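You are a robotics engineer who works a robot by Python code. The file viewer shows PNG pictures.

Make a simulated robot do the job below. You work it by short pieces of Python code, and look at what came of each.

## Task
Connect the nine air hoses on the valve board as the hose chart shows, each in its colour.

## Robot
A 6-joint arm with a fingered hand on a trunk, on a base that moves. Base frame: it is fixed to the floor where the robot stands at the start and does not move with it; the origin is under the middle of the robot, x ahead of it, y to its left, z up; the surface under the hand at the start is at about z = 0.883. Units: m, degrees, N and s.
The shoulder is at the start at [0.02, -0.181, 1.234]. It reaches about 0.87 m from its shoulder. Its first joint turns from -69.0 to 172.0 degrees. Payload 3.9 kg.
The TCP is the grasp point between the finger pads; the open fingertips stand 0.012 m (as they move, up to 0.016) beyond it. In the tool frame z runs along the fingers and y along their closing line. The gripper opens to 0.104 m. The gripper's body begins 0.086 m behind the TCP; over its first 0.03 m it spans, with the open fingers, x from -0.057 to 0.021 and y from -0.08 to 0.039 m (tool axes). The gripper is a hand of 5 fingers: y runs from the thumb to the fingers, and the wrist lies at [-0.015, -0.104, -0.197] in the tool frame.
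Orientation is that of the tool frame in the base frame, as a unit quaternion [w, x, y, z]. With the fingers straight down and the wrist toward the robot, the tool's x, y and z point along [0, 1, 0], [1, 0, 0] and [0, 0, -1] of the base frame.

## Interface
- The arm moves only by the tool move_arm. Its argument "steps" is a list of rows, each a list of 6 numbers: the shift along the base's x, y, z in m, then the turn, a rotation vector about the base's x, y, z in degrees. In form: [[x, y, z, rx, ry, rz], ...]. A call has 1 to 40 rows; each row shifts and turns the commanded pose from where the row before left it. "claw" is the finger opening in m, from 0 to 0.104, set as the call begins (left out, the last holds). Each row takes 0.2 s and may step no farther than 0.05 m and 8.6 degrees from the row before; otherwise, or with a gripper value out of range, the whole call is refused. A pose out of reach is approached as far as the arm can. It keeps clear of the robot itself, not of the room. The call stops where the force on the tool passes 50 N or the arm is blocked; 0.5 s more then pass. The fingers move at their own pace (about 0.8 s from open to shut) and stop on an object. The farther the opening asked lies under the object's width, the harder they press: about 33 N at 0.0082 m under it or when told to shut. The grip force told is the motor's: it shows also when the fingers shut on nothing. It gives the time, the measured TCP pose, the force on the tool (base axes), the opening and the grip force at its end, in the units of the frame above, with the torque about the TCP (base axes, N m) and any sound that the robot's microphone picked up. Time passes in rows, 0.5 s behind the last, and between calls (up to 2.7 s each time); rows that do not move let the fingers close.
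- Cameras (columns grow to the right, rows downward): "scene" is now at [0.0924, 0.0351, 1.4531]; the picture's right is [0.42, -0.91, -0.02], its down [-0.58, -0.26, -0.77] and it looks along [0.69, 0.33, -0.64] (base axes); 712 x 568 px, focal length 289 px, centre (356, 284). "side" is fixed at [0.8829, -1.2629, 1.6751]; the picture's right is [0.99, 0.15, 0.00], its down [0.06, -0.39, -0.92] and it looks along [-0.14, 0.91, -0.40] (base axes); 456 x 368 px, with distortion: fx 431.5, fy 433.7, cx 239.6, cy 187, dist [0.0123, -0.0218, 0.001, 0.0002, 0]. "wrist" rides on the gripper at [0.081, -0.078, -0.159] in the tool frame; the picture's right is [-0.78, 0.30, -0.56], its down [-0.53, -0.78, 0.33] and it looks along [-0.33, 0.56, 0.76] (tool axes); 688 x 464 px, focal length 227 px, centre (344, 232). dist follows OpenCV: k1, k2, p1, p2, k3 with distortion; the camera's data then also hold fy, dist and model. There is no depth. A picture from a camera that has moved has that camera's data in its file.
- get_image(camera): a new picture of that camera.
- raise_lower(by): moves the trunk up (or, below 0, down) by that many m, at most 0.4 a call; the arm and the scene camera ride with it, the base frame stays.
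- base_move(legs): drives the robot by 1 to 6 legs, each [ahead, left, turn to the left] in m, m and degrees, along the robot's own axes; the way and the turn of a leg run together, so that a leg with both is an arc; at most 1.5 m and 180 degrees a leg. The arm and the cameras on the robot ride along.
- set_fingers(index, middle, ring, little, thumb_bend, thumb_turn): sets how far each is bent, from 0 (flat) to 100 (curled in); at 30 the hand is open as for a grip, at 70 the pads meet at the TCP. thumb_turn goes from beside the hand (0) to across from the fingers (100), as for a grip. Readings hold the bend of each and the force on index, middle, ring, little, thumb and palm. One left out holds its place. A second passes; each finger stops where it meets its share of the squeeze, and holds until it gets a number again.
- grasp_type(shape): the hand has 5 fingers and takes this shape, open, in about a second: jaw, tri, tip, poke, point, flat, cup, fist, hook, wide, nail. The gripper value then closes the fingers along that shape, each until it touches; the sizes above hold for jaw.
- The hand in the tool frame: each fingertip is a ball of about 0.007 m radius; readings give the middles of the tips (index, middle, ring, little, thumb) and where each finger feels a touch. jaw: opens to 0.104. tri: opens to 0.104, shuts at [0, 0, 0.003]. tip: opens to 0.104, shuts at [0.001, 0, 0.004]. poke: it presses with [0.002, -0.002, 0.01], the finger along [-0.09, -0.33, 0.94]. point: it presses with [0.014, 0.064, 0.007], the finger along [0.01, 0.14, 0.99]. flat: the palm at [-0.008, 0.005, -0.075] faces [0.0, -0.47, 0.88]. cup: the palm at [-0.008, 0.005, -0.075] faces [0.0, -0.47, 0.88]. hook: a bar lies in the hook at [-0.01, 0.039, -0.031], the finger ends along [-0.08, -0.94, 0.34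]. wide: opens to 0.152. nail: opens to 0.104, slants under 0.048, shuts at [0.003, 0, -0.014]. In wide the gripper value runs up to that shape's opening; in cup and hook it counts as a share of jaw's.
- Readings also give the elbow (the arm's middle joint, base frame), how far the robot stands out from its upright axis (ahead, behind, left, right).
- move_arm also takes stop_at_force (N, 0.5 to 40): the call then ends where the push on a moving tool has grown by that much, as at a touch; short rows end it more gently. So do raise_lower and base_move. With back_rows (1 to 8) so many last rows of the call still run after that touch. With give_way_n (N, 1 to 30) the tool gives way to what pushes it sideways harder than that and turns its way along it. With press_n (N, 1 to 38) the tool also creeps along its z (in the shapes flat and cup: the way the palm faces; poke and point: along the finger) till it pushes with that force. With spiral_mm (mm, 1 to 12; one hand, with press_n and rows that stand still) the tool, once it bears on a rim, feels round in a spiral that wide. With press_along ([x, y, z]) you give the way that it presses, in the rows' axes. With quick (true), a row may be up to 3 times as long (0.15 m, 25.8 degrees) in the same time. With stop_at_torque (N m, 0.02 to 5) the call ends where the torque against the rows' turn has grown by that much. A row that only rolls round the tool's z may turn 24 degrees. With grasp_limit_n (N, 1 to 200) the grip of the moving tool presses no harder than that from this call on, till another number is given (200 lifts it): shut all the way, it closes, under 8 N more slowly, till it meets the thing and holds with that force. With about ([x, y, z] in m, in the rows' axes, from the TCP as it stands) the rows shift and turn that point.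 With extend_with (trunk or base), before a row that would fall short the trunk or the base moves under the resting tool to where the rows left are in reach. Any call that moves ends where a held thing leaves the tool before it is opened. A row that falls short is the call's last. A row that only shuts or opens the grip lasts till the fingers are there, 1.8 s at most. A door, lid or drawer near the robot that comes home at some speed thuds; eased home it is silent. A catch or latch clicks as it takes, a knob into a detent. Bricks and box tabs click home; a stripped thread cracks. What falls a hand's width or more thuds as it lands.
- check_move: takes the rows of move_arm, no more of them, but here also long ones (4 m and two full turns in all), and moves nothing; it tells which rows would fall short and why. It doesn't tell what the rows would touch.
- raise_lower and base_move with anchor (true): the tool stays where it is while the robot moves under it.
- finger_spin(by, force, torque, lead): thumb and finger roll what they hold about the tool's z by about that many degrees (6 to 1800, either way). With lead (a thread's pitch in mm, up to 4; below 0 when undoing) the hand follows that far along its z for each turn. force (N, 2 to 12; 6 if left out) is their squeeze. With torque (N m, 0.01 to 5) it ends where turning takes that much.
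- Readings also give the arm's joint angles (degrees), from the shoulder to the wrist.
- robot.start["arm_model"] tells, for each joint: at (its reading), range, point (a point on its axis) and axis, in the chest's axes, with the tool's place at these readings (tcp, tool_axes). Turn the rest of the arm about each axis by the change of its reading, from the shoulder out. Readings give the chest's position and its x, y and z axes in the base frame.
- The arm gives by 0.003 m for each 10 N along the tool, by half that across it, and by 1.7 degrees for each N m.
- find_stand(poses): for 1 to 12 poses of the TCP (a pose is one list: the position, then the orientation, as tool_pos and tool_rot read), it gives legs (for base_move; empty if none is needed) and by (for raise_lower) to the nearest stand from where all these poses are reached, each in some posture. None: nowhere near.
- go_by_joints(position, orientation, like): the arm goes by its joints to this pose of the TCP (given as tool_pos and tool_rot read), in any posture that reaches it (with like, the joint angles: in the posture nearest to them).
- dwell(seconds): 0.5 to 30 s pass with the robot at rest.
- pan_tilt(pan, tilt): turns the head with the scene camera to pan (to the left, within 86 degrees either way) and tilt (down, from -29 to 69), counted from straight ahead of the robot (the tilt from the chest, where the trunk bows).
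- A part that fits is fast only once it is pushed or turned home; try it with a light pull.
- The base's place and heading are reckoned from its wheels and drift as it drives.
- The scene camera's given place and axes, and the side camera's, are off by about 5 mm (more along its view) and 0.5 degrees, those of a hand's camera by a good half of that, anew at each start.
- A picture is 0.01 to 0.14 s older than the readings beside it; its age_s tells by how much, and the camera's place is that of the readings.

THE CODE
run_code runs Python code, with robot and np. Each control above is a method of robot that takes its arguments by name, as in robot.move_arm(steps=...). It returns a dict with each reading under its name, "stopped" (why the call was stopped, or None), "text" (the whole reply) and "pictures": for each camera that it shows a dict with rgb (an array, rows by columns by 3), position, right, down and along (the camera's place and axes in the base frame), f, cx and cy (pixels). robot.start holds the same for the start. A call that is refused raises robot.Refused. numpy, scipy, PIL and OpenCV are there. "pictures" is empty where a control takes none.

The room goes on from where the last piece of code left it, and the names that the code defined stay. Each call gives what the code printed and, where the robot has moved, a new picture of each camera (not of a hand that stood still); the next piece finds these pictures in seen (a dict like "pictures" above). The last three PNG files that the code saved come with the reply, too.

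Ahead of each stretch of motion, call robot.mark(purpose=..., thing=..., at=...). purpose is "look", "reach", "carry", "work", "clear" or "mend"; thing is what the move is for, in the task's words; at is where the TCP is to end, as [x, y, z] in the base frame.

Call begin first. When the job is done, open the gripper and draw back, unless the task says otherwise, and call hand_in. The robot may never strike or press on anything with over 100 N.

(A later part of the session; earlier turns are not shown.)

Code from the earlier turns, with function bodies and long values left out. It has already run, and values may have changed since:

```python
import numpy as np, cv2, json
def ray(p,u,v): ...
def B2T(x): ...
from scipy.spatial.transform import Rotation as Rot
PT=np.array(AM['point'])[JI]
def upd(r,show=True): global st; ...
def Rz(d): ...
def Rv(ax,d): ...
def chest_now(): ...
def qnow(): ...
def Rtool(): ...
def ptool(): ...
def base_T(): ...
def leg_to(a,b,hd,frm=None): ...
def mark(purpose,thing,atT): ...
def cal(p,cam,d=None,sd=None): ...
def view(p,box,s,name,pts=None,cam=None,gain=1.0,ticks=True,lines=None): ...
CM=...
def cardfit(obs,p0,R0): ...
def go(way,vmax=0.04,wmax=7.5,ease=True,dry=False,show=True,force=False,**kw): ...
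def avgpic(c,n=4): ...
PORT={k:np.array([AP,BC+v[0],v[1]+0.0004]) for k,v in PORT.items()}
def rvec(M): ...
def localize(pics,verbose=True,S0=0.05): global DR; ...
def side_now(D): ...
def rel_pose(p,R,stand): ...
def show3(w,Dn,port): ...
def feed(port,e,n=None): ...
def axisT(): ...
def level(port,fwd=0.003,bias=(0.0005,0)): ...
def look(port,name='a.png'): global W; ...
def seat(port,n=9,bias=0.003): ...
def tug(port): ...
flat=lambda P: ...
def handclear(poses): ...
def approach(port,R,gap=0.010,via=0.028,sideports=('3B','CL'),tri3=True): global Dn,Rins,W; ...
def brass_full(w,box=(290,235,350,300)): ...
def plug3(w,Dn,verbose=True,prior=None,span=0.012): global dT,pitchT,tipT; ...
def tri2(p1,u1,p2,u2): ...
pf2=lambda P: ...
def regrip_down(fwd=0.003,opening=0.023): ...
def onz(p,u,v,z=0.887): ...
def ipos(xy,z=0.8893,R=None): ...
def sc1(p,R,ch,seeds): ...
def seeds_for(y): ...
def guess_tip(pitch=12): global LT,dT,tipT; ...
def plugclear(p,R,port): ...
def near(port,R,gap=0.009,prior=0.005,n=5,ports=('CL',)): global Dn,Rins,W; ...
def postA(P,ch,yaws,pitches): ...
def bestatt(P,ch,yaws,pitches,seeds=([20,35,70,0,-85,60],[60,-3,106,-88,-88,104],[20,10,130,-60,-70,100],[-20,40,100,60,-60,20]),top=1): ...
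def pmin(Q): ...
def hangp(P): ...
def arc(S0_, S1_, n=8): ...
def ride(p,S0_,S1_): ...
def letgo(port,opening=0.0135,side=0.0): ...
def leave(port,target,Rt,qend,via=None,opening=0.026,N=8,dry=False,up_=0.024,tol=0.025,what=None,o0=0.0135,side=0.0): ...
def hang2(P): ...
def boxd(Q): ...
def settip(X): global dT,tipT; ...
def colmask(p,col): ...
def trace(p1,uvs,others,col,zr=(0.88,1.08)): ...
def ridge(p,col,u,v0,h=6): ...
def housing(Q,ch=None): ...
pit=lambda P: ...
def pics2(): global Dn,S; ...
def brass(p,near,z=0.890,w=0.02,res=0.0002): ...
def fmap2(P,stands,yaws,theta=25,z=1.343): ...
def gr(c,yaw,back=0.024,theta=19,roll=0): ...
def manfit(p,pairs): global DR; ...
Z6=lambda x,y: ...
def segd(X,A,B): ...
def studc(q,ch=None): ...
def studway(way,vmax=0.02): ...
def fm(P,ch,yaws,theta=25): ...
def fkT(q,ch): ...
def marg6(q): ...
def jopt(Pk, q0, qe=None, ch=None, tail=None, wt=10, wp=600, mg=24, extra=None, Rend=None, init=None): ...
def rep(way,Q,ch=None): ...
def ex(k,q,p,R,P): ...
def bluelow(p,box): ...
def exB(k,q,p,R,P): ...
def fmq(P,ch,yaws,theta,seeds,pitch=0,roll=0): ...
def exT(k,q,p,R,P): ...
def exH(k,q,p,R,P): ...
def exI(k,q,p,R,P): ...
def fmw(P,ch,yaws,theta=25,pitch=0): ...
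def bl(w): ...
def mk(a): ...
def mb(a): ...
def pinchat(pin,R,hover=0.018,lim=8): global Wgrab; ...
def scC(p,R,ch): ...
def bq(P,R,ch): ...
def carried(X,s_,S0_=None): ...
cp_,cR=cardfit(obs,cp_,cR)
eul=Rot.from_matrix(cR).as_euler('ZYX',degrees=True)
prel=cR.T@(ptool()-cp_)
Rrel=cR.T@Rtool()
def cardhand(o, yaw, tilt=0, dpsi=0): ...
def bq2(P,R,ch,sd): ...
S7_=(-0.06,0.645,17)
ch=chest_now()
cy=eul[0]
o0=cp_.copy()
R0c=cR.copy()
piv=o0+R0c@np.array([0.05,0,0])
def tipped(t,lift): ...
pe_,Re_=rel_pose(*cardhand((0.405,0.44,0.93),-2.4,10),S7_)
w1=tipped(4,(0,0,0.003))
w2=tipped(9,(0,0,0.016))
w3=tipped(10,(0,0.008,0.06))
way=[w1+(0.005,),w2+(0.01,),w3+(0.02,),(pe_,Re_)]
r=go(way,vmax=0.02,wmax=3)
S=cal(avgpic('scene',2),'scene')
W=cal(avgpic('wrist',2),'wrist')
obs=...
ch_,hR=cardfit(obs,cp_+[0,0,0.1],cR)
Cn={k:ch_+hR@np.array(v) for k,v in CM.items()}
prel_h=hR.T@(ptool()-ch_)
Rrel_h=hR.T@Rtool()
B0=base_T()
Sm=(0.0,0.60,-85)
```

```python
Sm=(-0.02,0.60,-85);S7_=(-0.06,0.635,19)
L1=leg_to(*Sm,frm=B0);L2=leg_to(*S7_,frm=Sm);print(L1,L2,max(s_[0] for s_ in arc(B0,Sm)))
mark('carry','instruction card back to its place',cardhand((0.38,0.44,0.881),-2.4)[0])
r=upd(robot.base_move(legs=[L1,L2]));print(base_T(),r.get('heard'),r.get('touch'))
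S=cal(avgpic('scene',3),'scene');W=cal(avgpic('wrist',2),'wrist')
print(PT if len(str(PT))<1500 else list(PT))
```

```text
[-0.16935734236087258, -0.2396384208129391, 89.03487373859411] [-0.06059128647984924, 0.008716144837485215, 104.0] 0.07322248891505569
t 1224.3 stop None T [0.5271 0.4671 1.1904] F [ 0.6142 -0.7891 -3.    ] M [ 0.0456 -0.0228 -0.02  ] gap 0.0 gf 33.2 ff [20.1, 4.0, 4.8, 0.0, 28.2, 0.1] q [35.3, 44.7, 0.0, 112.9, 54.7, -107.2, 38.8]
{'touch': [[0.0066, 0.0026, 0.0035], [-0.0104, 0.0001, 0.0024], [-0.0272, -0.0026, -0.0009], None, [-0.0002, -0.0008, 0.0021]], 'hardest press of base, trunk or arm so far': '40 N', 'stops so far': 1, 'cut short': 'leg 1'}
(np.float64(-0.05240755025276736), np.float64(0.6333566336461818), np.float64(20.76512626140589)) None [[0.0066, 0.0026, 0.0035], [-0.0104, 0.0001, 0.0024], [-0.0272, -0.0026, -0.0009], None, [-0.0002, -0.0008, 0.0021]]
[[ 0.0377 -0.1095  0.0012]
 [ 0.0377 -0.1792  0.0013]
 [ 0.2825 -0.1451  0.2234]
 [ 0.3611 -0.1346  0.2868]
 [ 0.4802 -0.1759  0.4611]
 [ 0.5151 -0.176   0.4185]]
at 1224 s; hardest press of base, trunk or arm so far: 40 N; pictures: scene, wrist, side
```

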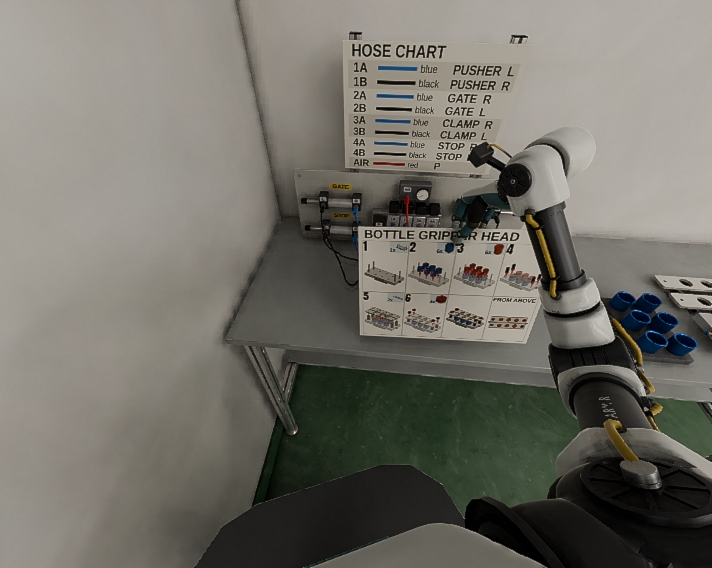

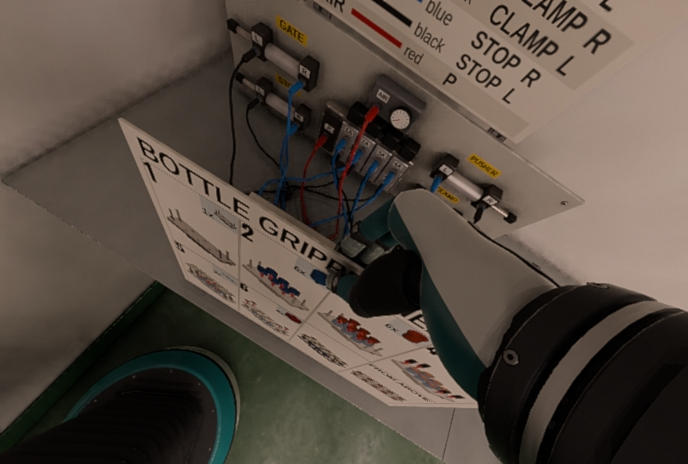

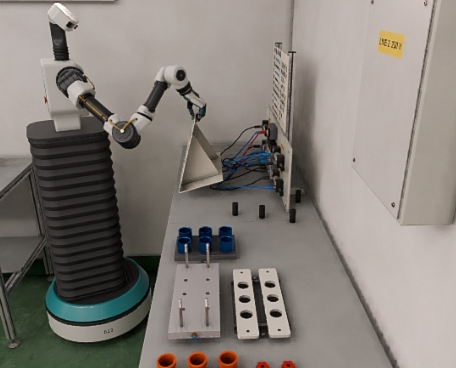

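```python
print(r['text'][-200:])
localize([S,W],S0=0.05);localize([S,W],S0=0.01,verbose=2)
Dn=side_now(avgpic('side',6))
view(S,(300,180,560,400),6,'a.png',gain=1.3,pts=[PORT['AIR'],PORT['GL'],PORT['GR']]);view(W,(80,80,480,440),3,'b.png',gain=1.7);view(Dn,(165,95,305,220),8,'c.png',gain=1.2);
```

```text
est axes: [[0.8104, 0.5858, -0.0016], [-0.5858, 0.8104, 0.0037], [0.0035, -0.0021, 1.0]]
head pan, tilt: [-15.0, 45.0]
hardest press of base, trunk or arm so far: 40 N
stops so far: 1
cut short: leg 1
drift [ -4.2 -12.2] -2.91 n 18 rms 0.23 base [-0.067  0.627 20.891]
drift [ -4.3 -12.2] -2.91 n 18 rms 0.23 base [-0.067  0.627 20.891]
[('patch0', [0.1, -0.0]), ('patch1', [0.2, -0.0]), ('patch2', [0.1, 0.0]), ('patch3', [0.1, -0.0]), ('patch5', [0.1, -0.1]), ('patch6', [0.1, -0.0]), ('patch7', [0.1, -0.0]), ('patch8', [0.1, 0.0]), ('patch9', [0.1, -0.0]), ('patch10', [0.1, 0.0]), ('patch11', [0.1, 0.0]), ('patch12', [0.2, 0.0]), ('patch13', [0.1, -0.4]), ('patch15', [0.2, -0.2]), ('patch4', [-0.6, 0.0]), ('patch13', [-0.5, -0.1]), ('patch14', [-0.5, 0.1]), ('patch18', [-0.7, -0.2])]
at 1224 s; hardest press of base, trunk or arm so far: 40 N; pictures: a.png, b.png, c.png
```

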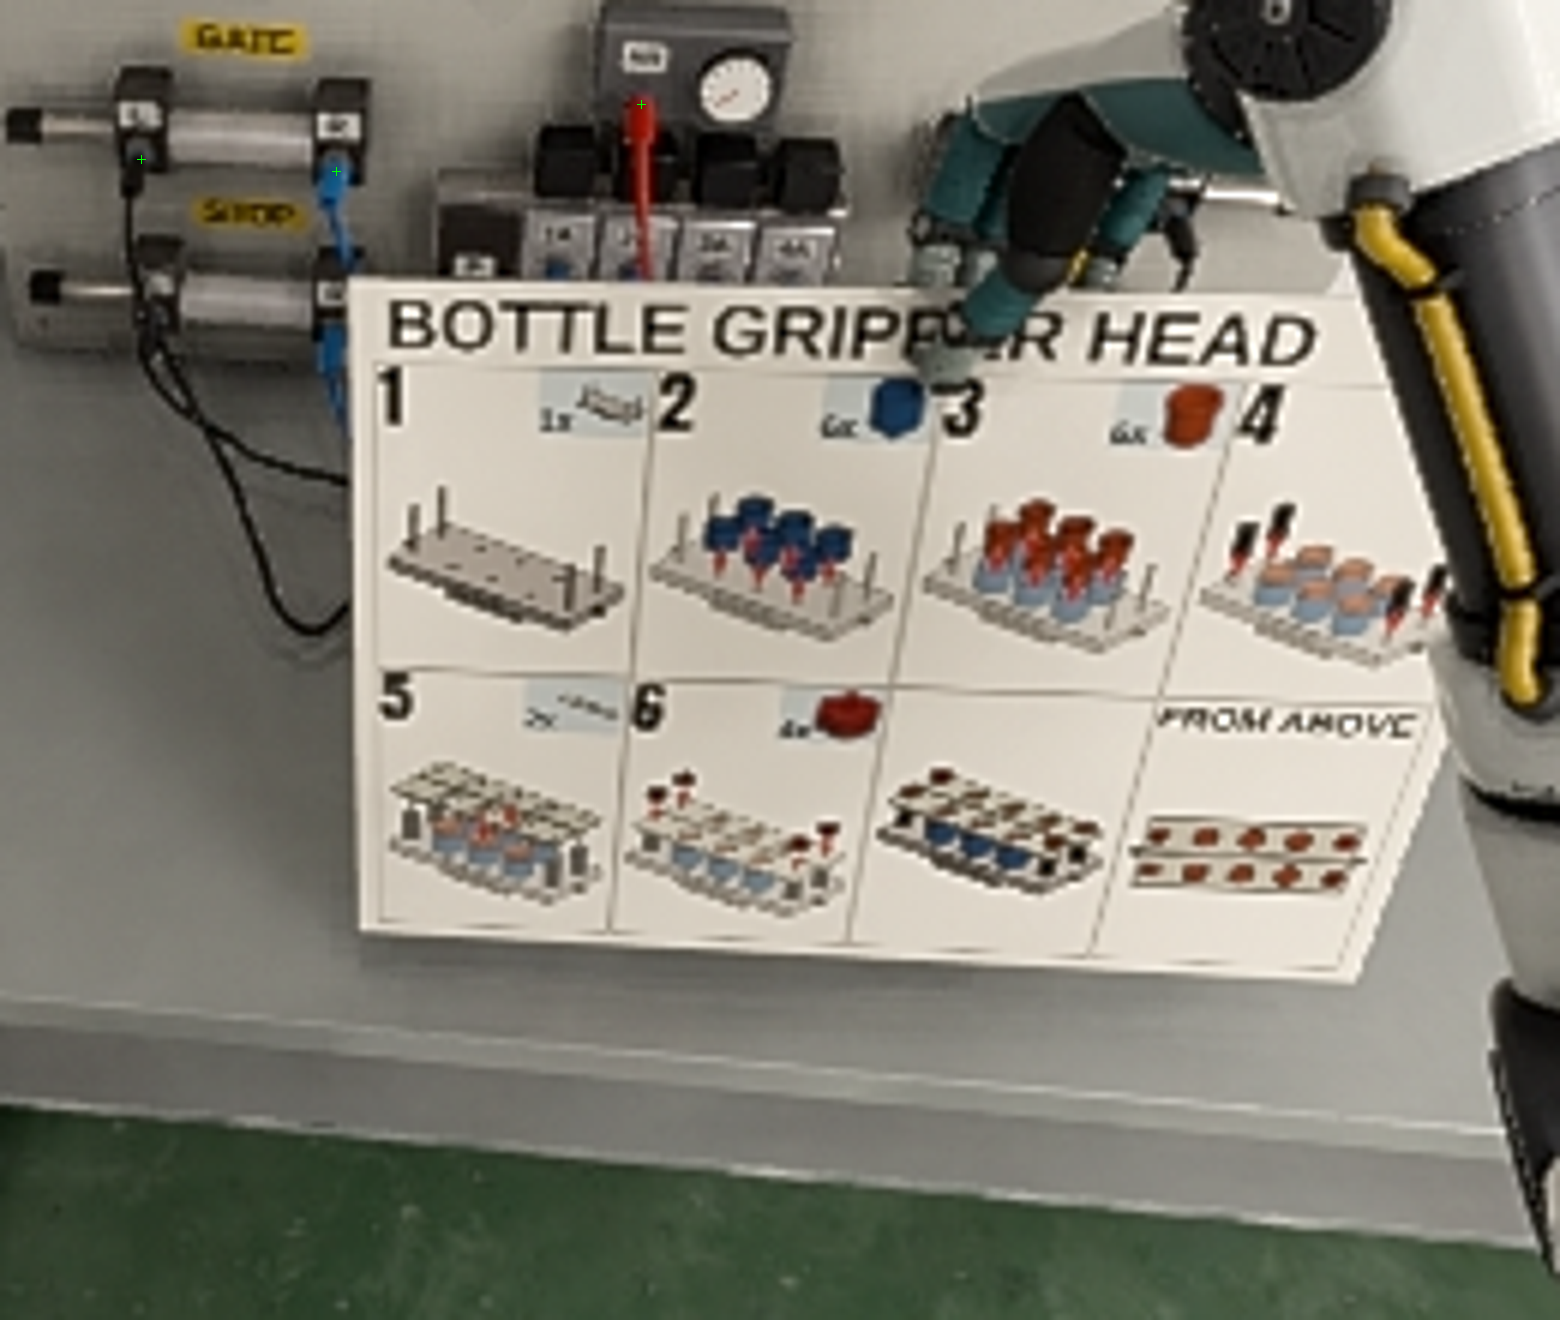

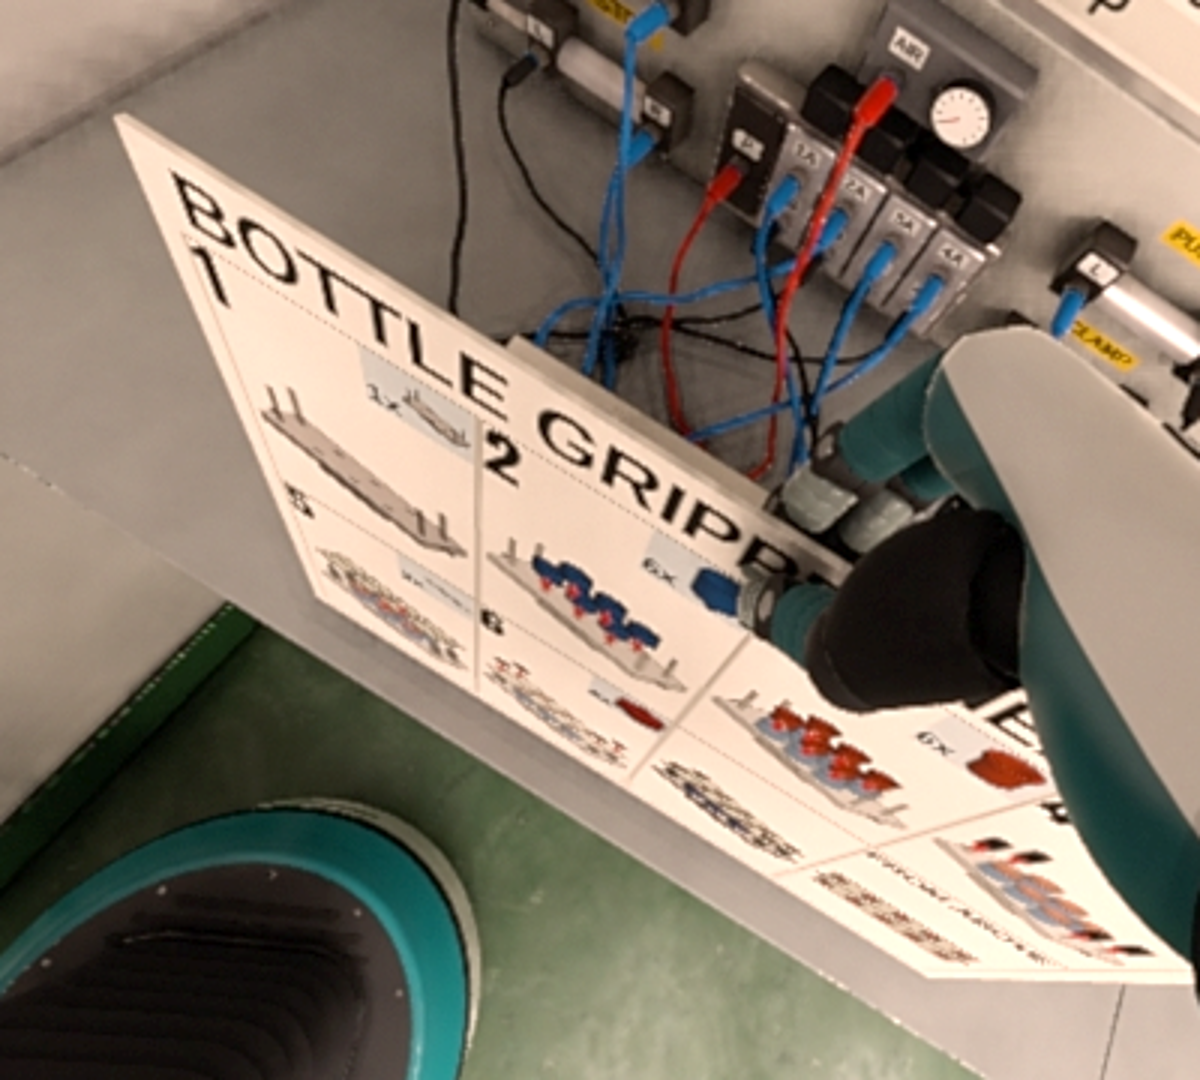

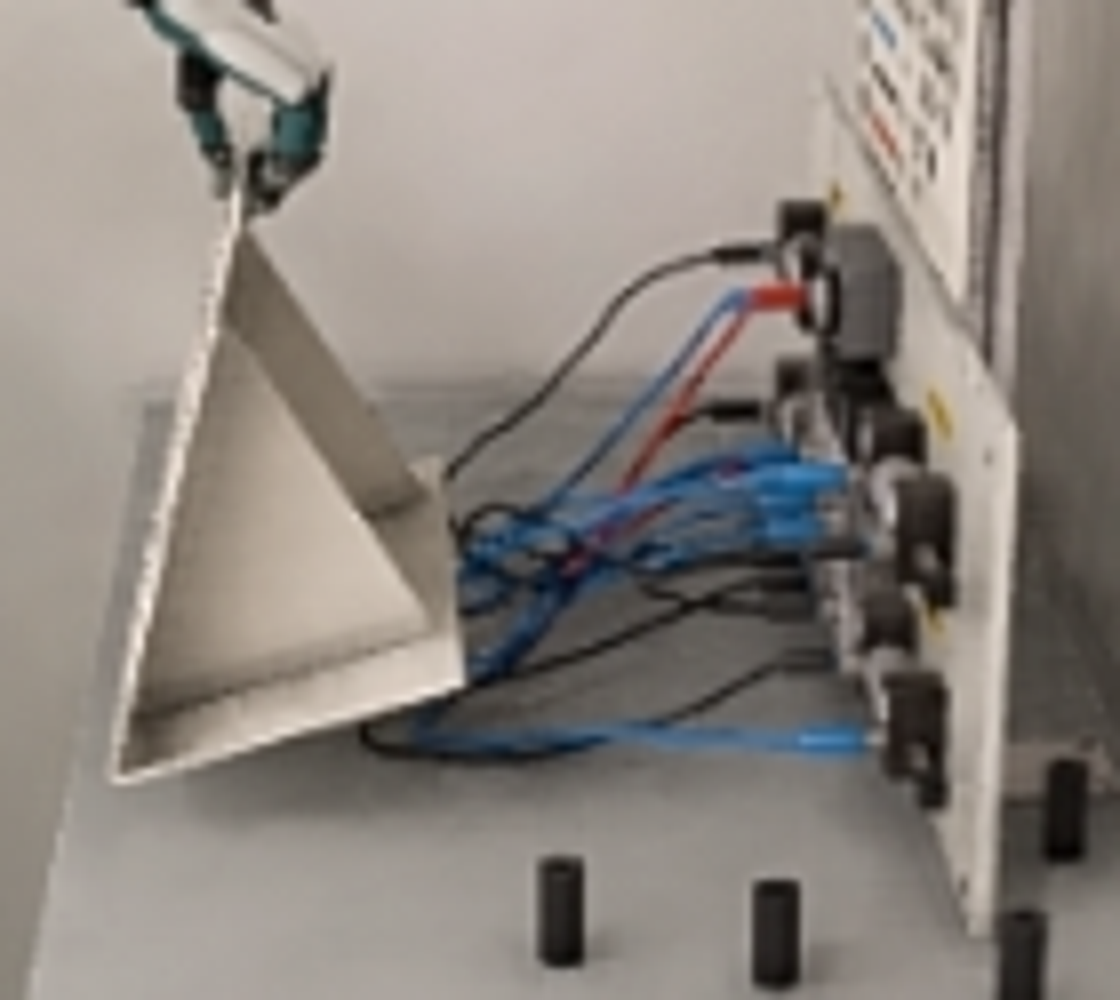

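```python
obs=[(S,'TL',357.8,226.8),(S,'BL',360.2,335.3),(S,'BR',526,343.7),(W,'TL',117.7,119.3),(W,'BL',184.7,278.7),(W,'BR',388.7,405.7),(W,'KL',252.7,192.3),(Dn,'BR',178.75-0.2,192.9-0.3),(Dn,'KR',223.25-0.2,180.75-0.3),(Dn,'KL',220.1-0.2,152-0.3)]
ch_,hR=cardfit(obs,[0.42,0.44,0.92],Rv([0,1,0],-15));eul=Rot.from_matrix(hR).as_euler('ZYX',degrees=True);print(ch_,eul)
Cn={k:ch_+hR@np.array(v) for k,v in CM.items()};print({k:v.round(3) for k,v in Cn.items()})
prel_h=hR.T@(ptool()-ch_);Rrel_h=hR.T@Rtool();print(prel_h,Rrel_h.round(3),'\n',prel,Rrel.round(3))
def cardh(o,yaw,tilt=0,f=0,dpsi=0):
    R=Rz(yaw)@Rv([0,1,0],-tilt);Rr=Rot.from_rotvec(rvec(Rrel@Rrel_h.T)*f).as_matrix()@Rrel_h
    return np.array(o)+R@(prel_h*(1-f)+prel*f),R@Rv([0,1,0],-dpsi)@Rr
ch=chest_now()
for f in (0,0.5,1): print(f,bq(*cardh((0.382,0.44,0.880),-2.4,0,f),ch),cardh((0.382,0.44,0.880),-2.4,0,f)[0])
print(ptool(),qnow())
# table edge check
for u in ((300+100/6,180+1007/6),(300+1400/6,180+1128/6)):
    o,d=ray(S,*u);oT=B2T(o);dd=B2T(o+d)-oT;print((oT+dd*(0.880-oT[2])/dd[2]).round(3))
```

```text
res [ 0.6  0.1 -0.3 -0.6 -0.  -0.1  0.4  0.1  1.3 -0.5  0.3 -0.1 -2.5  0.2 -0.4 -0.2 -1.9 -0.9 -0.8 -0.2]
[0.4433 0.4465 0.9228] [  0.8994 -15.9485  -2.8845]
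{'BL': array([0.442, 0.656, 0.916]), 'BR': array([0.443, 0.237, 0.936]), 'TL': array([0.517, 0.671, 1.205]), 'TR': array([0.517, 0.251, 1.225]), 'KL': array([0.623, 0.659, 0.967]), 'KR': array([0.624, 0.24 , 0.988])}
[0.1403 0.0027 0.2386] [[-0.021  0.905 -0.424]
 [ 0.94   0.162  0.299]
 [ 0.339 -0.393 -0.855]] 
 [0.1412 0.003  0.2407] [[-0.039  0.943 -0.329]
 [ 0.956  0.131  0.263]
 [ 0.291 -0.305 -0.907]]
0 (7, [35, 42, 95, 57, -108, 35]) [0.5223 0.4368 1.1186]
0.5 (8, [34, 43, 98, 56, -107, 35]) [0.5228 0.4369 1.1197]
1 (10, [32, 43, 101, 53, -105, 36]) [0.5233 0.4371 1.1207]
[0.5125 0.4623 1.1904] [  35.3   44.7  112.9   54.7 -107.2   38.8]
[0.412 0.771 0.88 ]
[0.408 0.206 0.88 ]
at 1224 s; hardest press of base, trunk or arm so far: 40 N; pictures: none, as the robot has not moved
```

```python
E=np.array([0.41,0.439,0.880]);dE=0.031
def onedge(t,lift=0,f=0,roll=0):
    R=Rz(-2.4)@Rv([0,1,0],-t)@Rv([1,0,0],roll);o=E-R@np.array([dE,0,0])+[0,0,lift]
    Rr=Rot.from_rotvec(rvec(Rrel@Rrel_h.T)*f).as_matrix()@Rrel_h
    return o+R@(prel_h*(1-f)+prel*f),R@Rr
wA=onedge(14,0.012,0,-1.5);wB=onedge(14,0.0,0,-1)
for t in (14,10,6,3,0): print(t,onedge(t,f=1-t/14)[0].round(4),bq(*onedge(t,f=1-t/14),ch))
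way=[(ptool()*0.45+wA[0]*0.55+[0,0,0.008],wA[1],0.02),wA];print(go(way,dry=True,vmax=0.015,wmax=2))
```

```text
14 [0.4584 0.4396 1.138 ] (-99, None)
10 [0.4764 0.439  1.1346] (25, [13, 66, 119, 68, -84, 50])
6 [0.4942 0.4383 1.13  ] (19, [22, 54, 113, 62, -96, 44])
3 [0.5074 0.4379 1.1257] (14, [27, 48, 108, 58, -101, 40])
0 [0.5203 0.4374 1.1207] (10, [31, 44, 102, 54, -105, 36])
rows 6 err 0.002 qmin [   2.   47.  114.   56. -105.   40.] qmax [ 33.  85. 126.  74. -65.  59.] qend [  2.  85. 126.  74. -65.  59.] step 12.0 elbow minz 1.168 wrist max a,b 0.441 0.38
    hand a<=0.575 (end 0.528) z>=1.158 b<=0.472 | cam a<=0.459
True
at 1224 s; hardest press of base, trunk or arm so far: 40 N; pictures: scene, wrist, side
```

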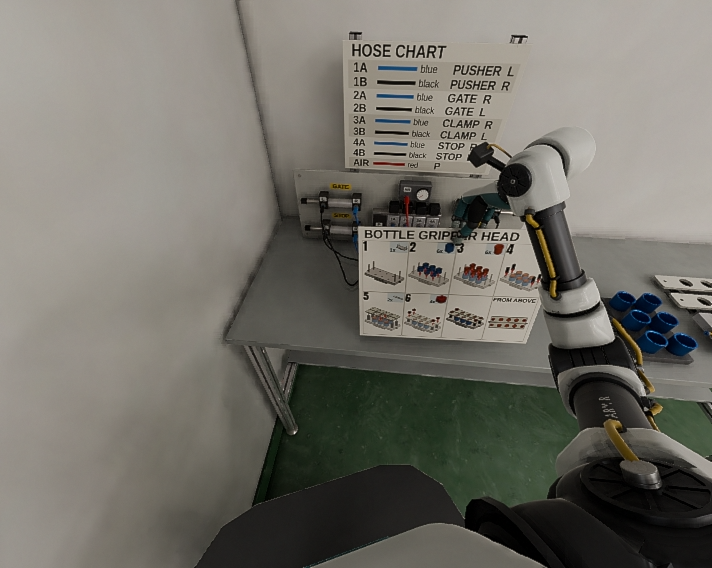

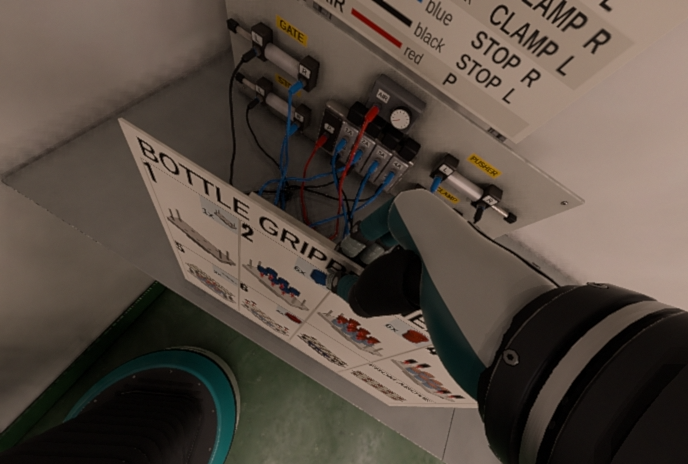

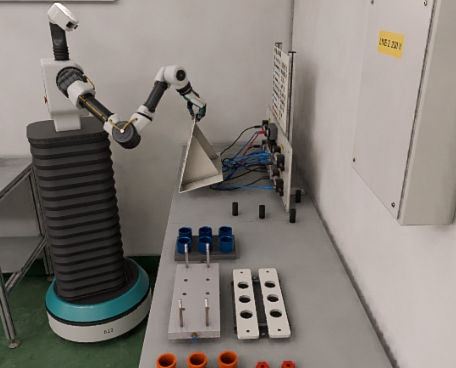

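```python
wA=(onedge(11,0.011)[0],onedge(9,0,0,-1)[1])
way=[(ptool()*0.45+wA[0]*0.55+[0,0,0.006],Rot.from_rotvec(rvec(wA[1]@Rtool().T)*0.5).as_matrix()@Rtool(),0.02),wA]
if go(way,dry=True,vmax=0.015,wmax=2):
    mark('carry','instruction card back to its place',onedge(0,f=1)[0])
    r=go(way,vmax=0.015,wmax=2);print(r.get('touch'))
    S=cal(avgpic('scene',2),'scene');W=cal(avgpic('wrist',2),'wrist');Dn=side_now(avgpic('side',4))
    view(S,(320,210,580,400),6,'a.png',gain=1.1);view(W,(60,80,460,440),3,'b.png',gain=1.5);view(Dn,(155,105,295,230),8,'c.png',gain=1.2);
```

```text
rows 6 err 0.0 qmin [  18.   46.  113.   56. -106.   40.] qmax [ 34.  64. 118.  70. -90.  50.] qend [ 18.  64. 118.  70. -90.  50.] step 4.0 elbow minz 1.167 wrist max a,b 0.444 0.379
    hand a<=0.577 (end 0.544) z>=1.151 b<=0.471 | cam a<=0.462
rows 6 err 0.0 qmin [  18.   46.  113.   56. -106.   40.] qmax [ 34.  64. 118.  70. -90.  50.] qend [ 18.  64. 118.  70. -90.  50.] step 4.0 elbow minz 1.167 wrist max a,b 0.444 0.379
    hand a<=0.577 (end 0.544) z>=1.151 b<=0.471 | cam a<=0.462
t 1226.7 stop None T [0.4745 0.4406 1.1467] F [ 0.2008  0.3601 -1.7   ] M [ 0.0572 -0.0569  0.03  ] gap 0.0 gf 32.4 ff [19.8, 4.2, 5.2, 0.1, 28.3, 0.1] q [18.6, 62.4, 0.0, 118.4, 69.8, -91.5, 49.7]
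{'touch': [[0.0067, 0.0028, 0.0029], [-0.0098, 0.0, 0.0023], [-0.0267, -0.0035, -0.0003], None, [-0.0005, -0.002, 0.0019]], "joints allow a turn about the tool's z of": [20.0, -90.0], 'hardest press of base, trunk or arm so far': '40 N', 'stops so far': 1}
[[0.0067, 0.0028, 0.0029], [-0.0098, 0.0, 0.0023], [-0.0267, -0.0035, -0.0003], None, [-0.0005, -0.002, 0.0019]]
at 1227 s; hardest press of base, trunk or arm so far: 40 N; pictures: scene, wrist, side, a.png, b.png, c.png
```

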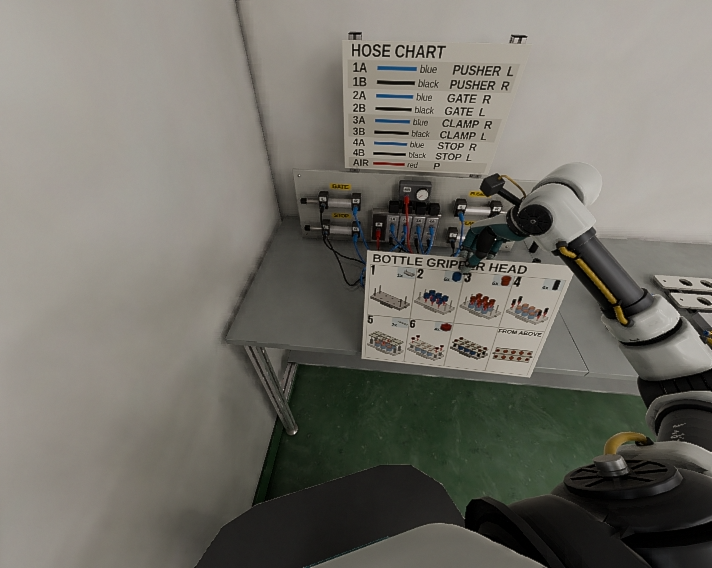

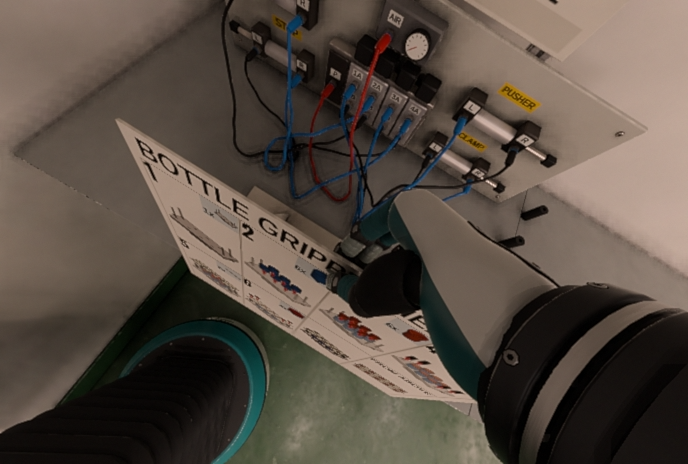

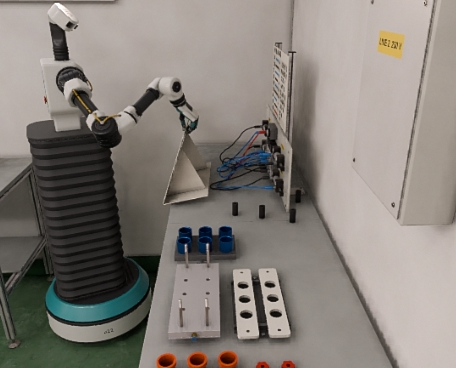

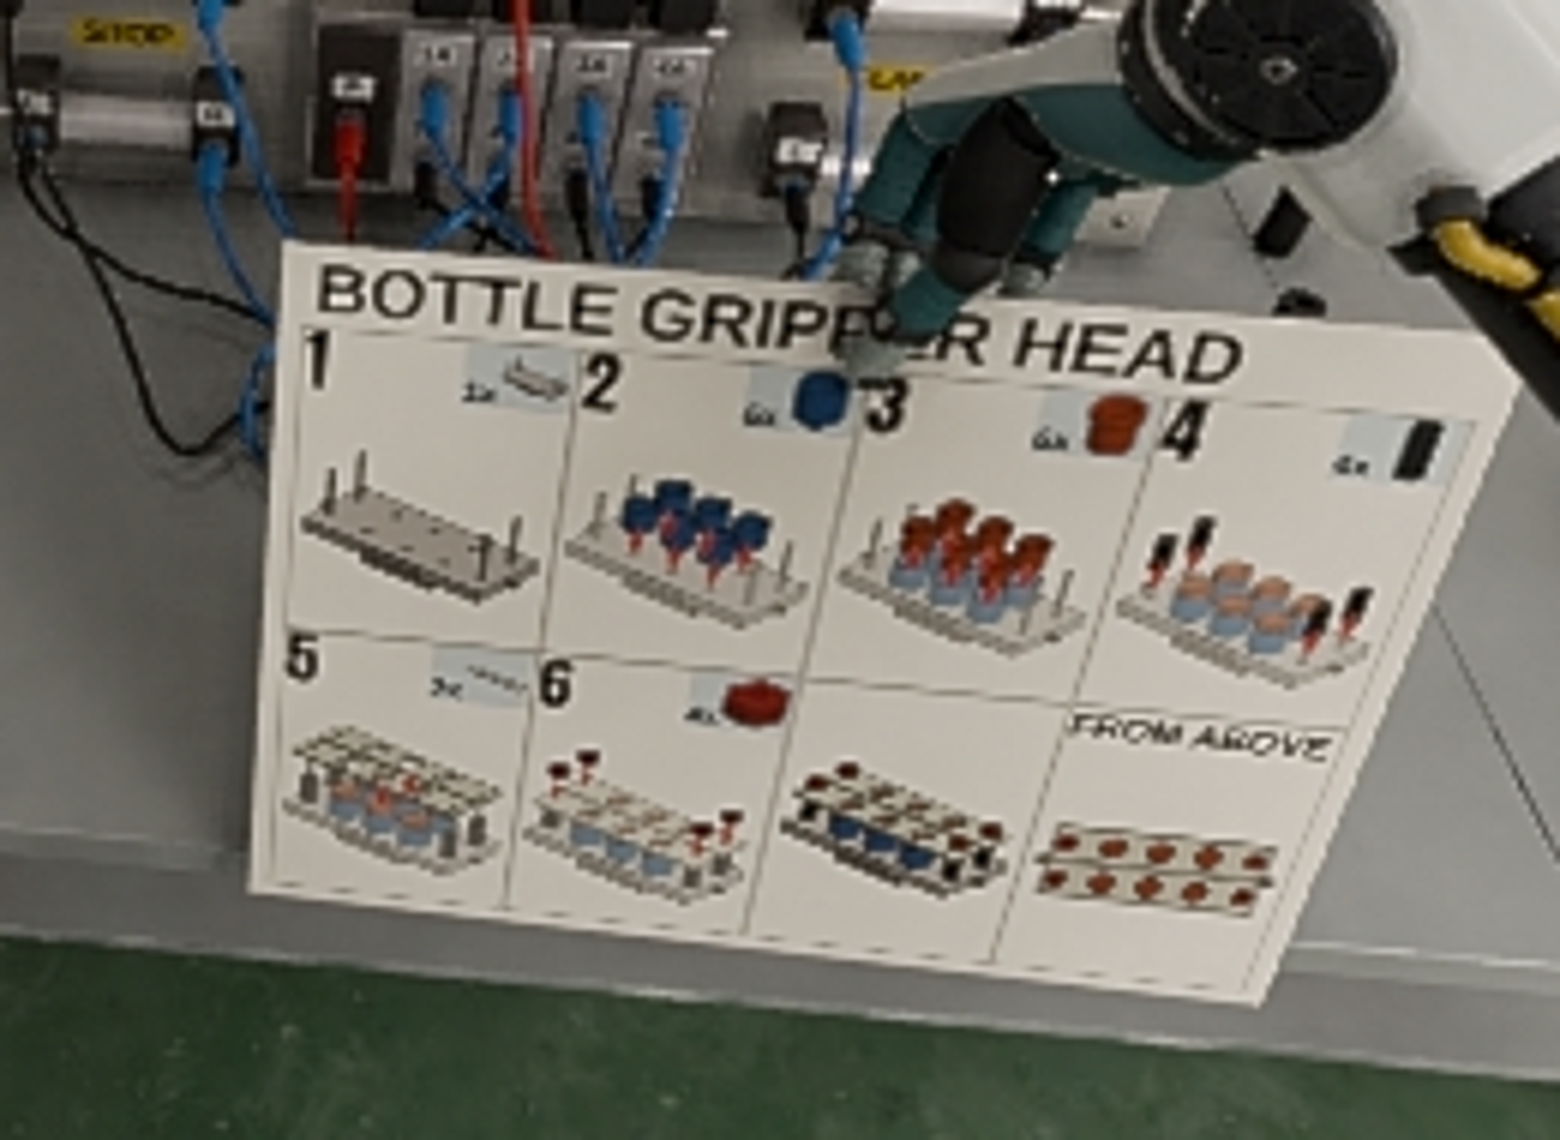

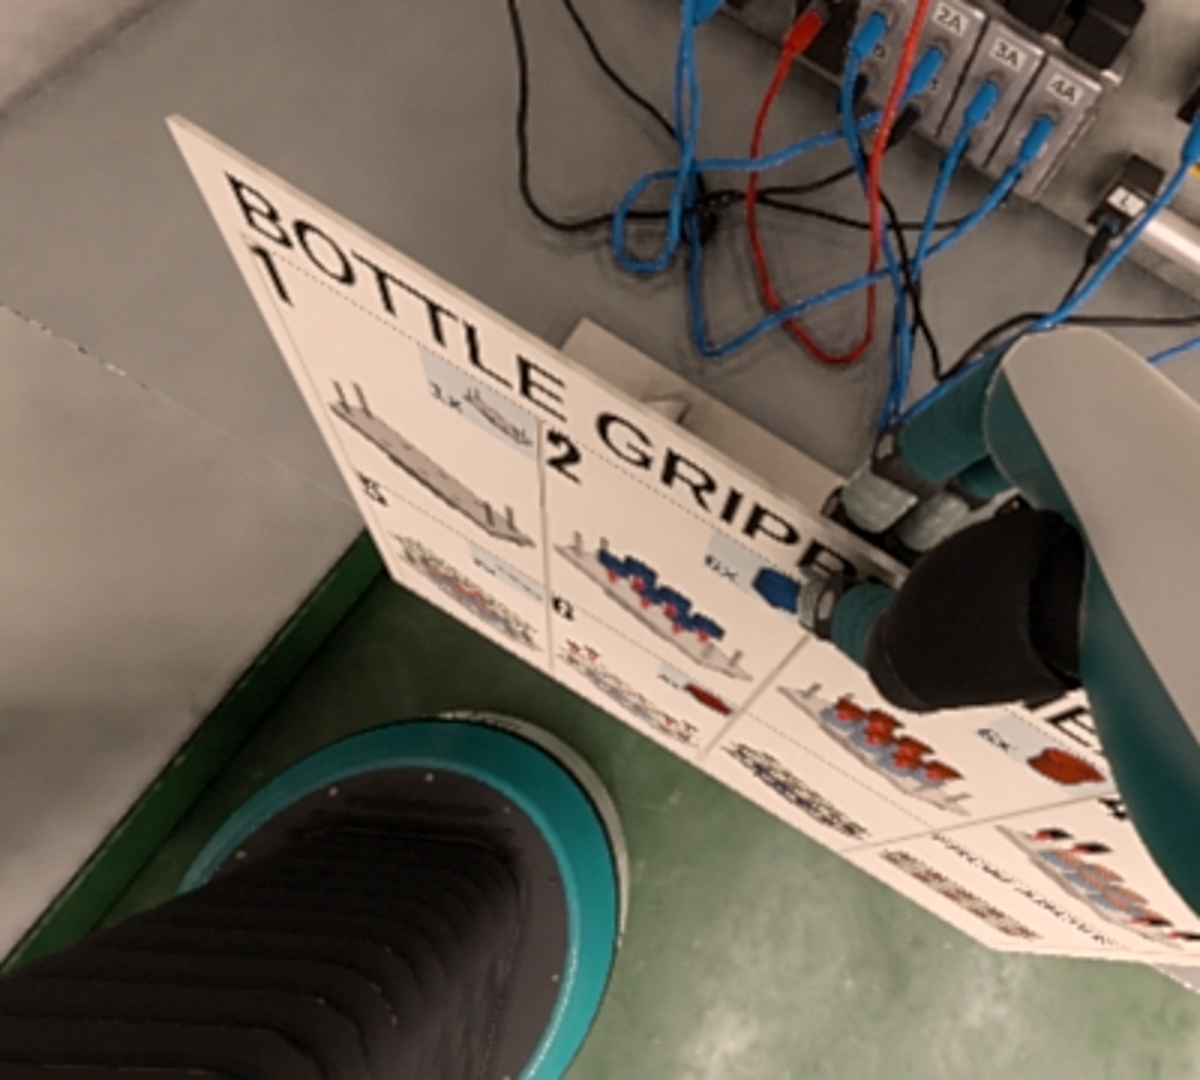

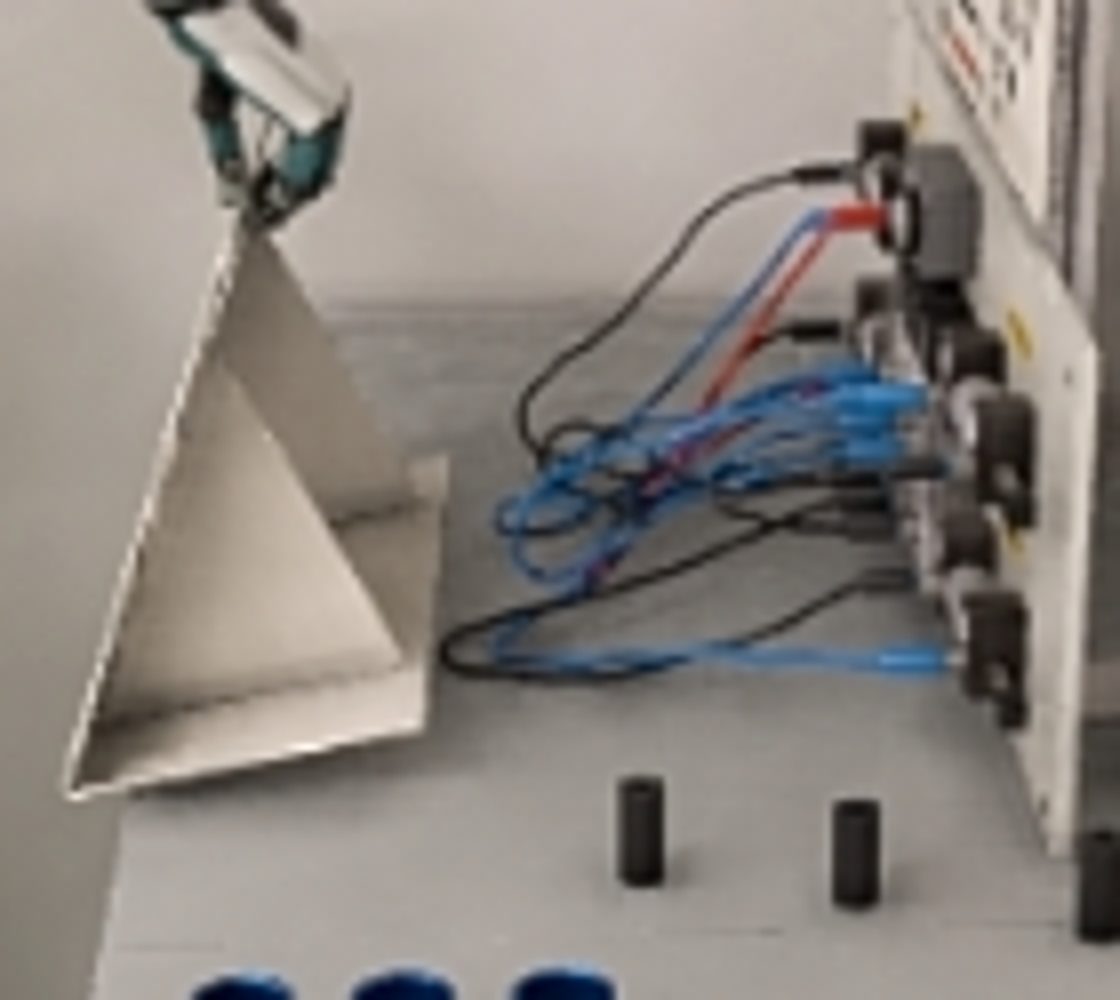

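```python
obs=[(S,'TL',367.2,250.3),(S,'BL',361.7,358.7),(S,'BR',530,377.7),(W,'TL',115,119.3),(W,'BL',191.7,273),(W,'BR',392.7,396.7),(W,'KL',255,186),(Dn,'BR',163.05,204.6),(Dn,'KR',207.9,196.3),(Dn,'KL',210.7,161.6)]
ch_,hR=cardfit(obs,[0.38,0.44,0.88],Rv([0,1,0],-11));eul=Rot.from_matrix(hR).as_euler('ZYX',degrees=True);print(ch_,eul)
Cn={k:ch_+hR@np.array(v) for k,v in CM.items()};print({k:v.round(3) for k,v in Cn.items()})
prel_h=hR.T@(ptool()-ch_);Rrel_h=hR.T@Rtool();print(prel_h,Rrel_h.round(3))
```

```text
res [ 0.7  0.3  0.7 -0.6  1.3 -0.9  0.4  0.1  0.6 -0.9 -1.3 -0.7 -1.9  0.6 -0.4 -0.8 -1.5 -1.6 -0.7 -0.2]
[0.3848 0.4346 0.8841] [ -1.8174 -12.0761  -1.0278]
{'BL': array([0.392, 0.644, 0.883]), 'BR': array([0.377, 0.225, 0.891]), 'TL': array([0.486, 0.646, 1.167]), 'TR': array([0.471, 0.226, 1.175]), 'KL': array([0.575, 0.639, 0.923]), 'KR': array([0.56 , 0.219, 0.93 ])}
[0.1424 0.0046 0.2382] [[ 0.003  0.884 -0.468]
 [ 0.942  0.155  0.298]
 [ 0.336 -0.441 -0.832]]
at 1227 s; hardest press of base, trunk or arm so far: 40 N; pictures: none, as the robot has not moved
```

```python
E=np.array([0.41,0.437,0.880])
way=[onedge(12,0.001,0,-0.5)+(0.003,),onedge(8,0.0005,0.25)+(0.004,),onedge(4,0.0005,0.5)+(0.004,),onedge(0,0.0005,0.75)]
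print([w[0].round(4) for w in way])
if go(way,dry=True,vmax=0.008,wmax=1.5):
    r=go(way,vmax=0.008,wmax=1.5,stop_at_force=4.5);print(r.get('touch'),r.get('heard'))
    S=cal(avgpic('scene',2),'scene');W=cal(avgpic('wrist',2),'wrist');Dn=side_now(avgpic('side',4))
    view(S,(320,210,580,400),6,'a.png',gain=1.1);view(W,(60,80,460,440),3,'b.png',gain=1.5);view(Dn,(155,105,295,230),8,'c.png',gain=1.2);
```

```text
[array([0.4697, 0.4412, 1.1371]), array([0.4869, 0.438 , 1.1325]), array([0.5039, 0.4369, 1.1271]), array([0.5206, 0.4358, 1.1206])]
rows 17 err 0.0 qmin [  16.   43.  100.   55. -107.   36.] qmax [ 33.  63. 118.  70. -89.  50.] qend [  33.   43.  100.   55. -107.   36.] step 3.0 elbow minz 1.154 wrist max a,b 0.492 0.356
    hand a<=0.598 (end 0.598) z>=1.122 b<=0.450 | cam a<=0.516
rows 17 err 0.0 qmin [  16.   43.  100.   55. -107.   36.] qmax [ 33.  63. 118.  70. -89.  50.] qend [  33.   43.  100.   55. -107.   36.] step 3.0 elbow minz 1.154 wrist max a,b 0.492 0.356
    hand a<=0.598 (end 0.598) z>=1.122 b<=0.450 | cam a<=0.516
t 1230.8 stop stopped in row 17: the force on the tool changed by as much as was asked; the commanded pose now lies on the row's line, as far along as the tool got T [0.517  0.435  1.1243] F [ 1.1769 -0.6285 -0.1   ] M [0.0788 0.0616 0.02  ] gap 0.0 gf 33.0 ff [20.6, 3.4, 5.0, 0.5, 29.2, 0.1] q [31.9, 44.9, 0.0, 102.1, 57.2, -106.5, 37.8]
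{'touch': [[0.0061, 0.0034, 0.0031], [-0.0102, 0.0011, 0.0031], [-0.0267, -0.0026, -0.0009], [-0.0416, -0.0049, -0.0124], [-0.0002, -0.0022, 0.0032]], "joints allow a turn about the tool's z of": [10.0, -80.0], 'hardest press of base, trunk or arm so far': '40 N', 'stops so far': 1, 'stopped in row 17': "the force on the tool changed by as much as was asked; the commanded pose now lies on the row's line, as far along as the tool got"}
[[0.0061, 0.0034, 0.0031], [-0.0102, 0.0011, 0.0031], [-0.0267, -0.0026, -0.0009], [-0.0416, -0.0049, -0.0124], [-0.0002, -0.0022, 0.0032]] None
at 1231 s; hardest press of base, trunk or arm so far: 40 N; pictures: scene, wrist, side, a.png, b.png, c.png
```

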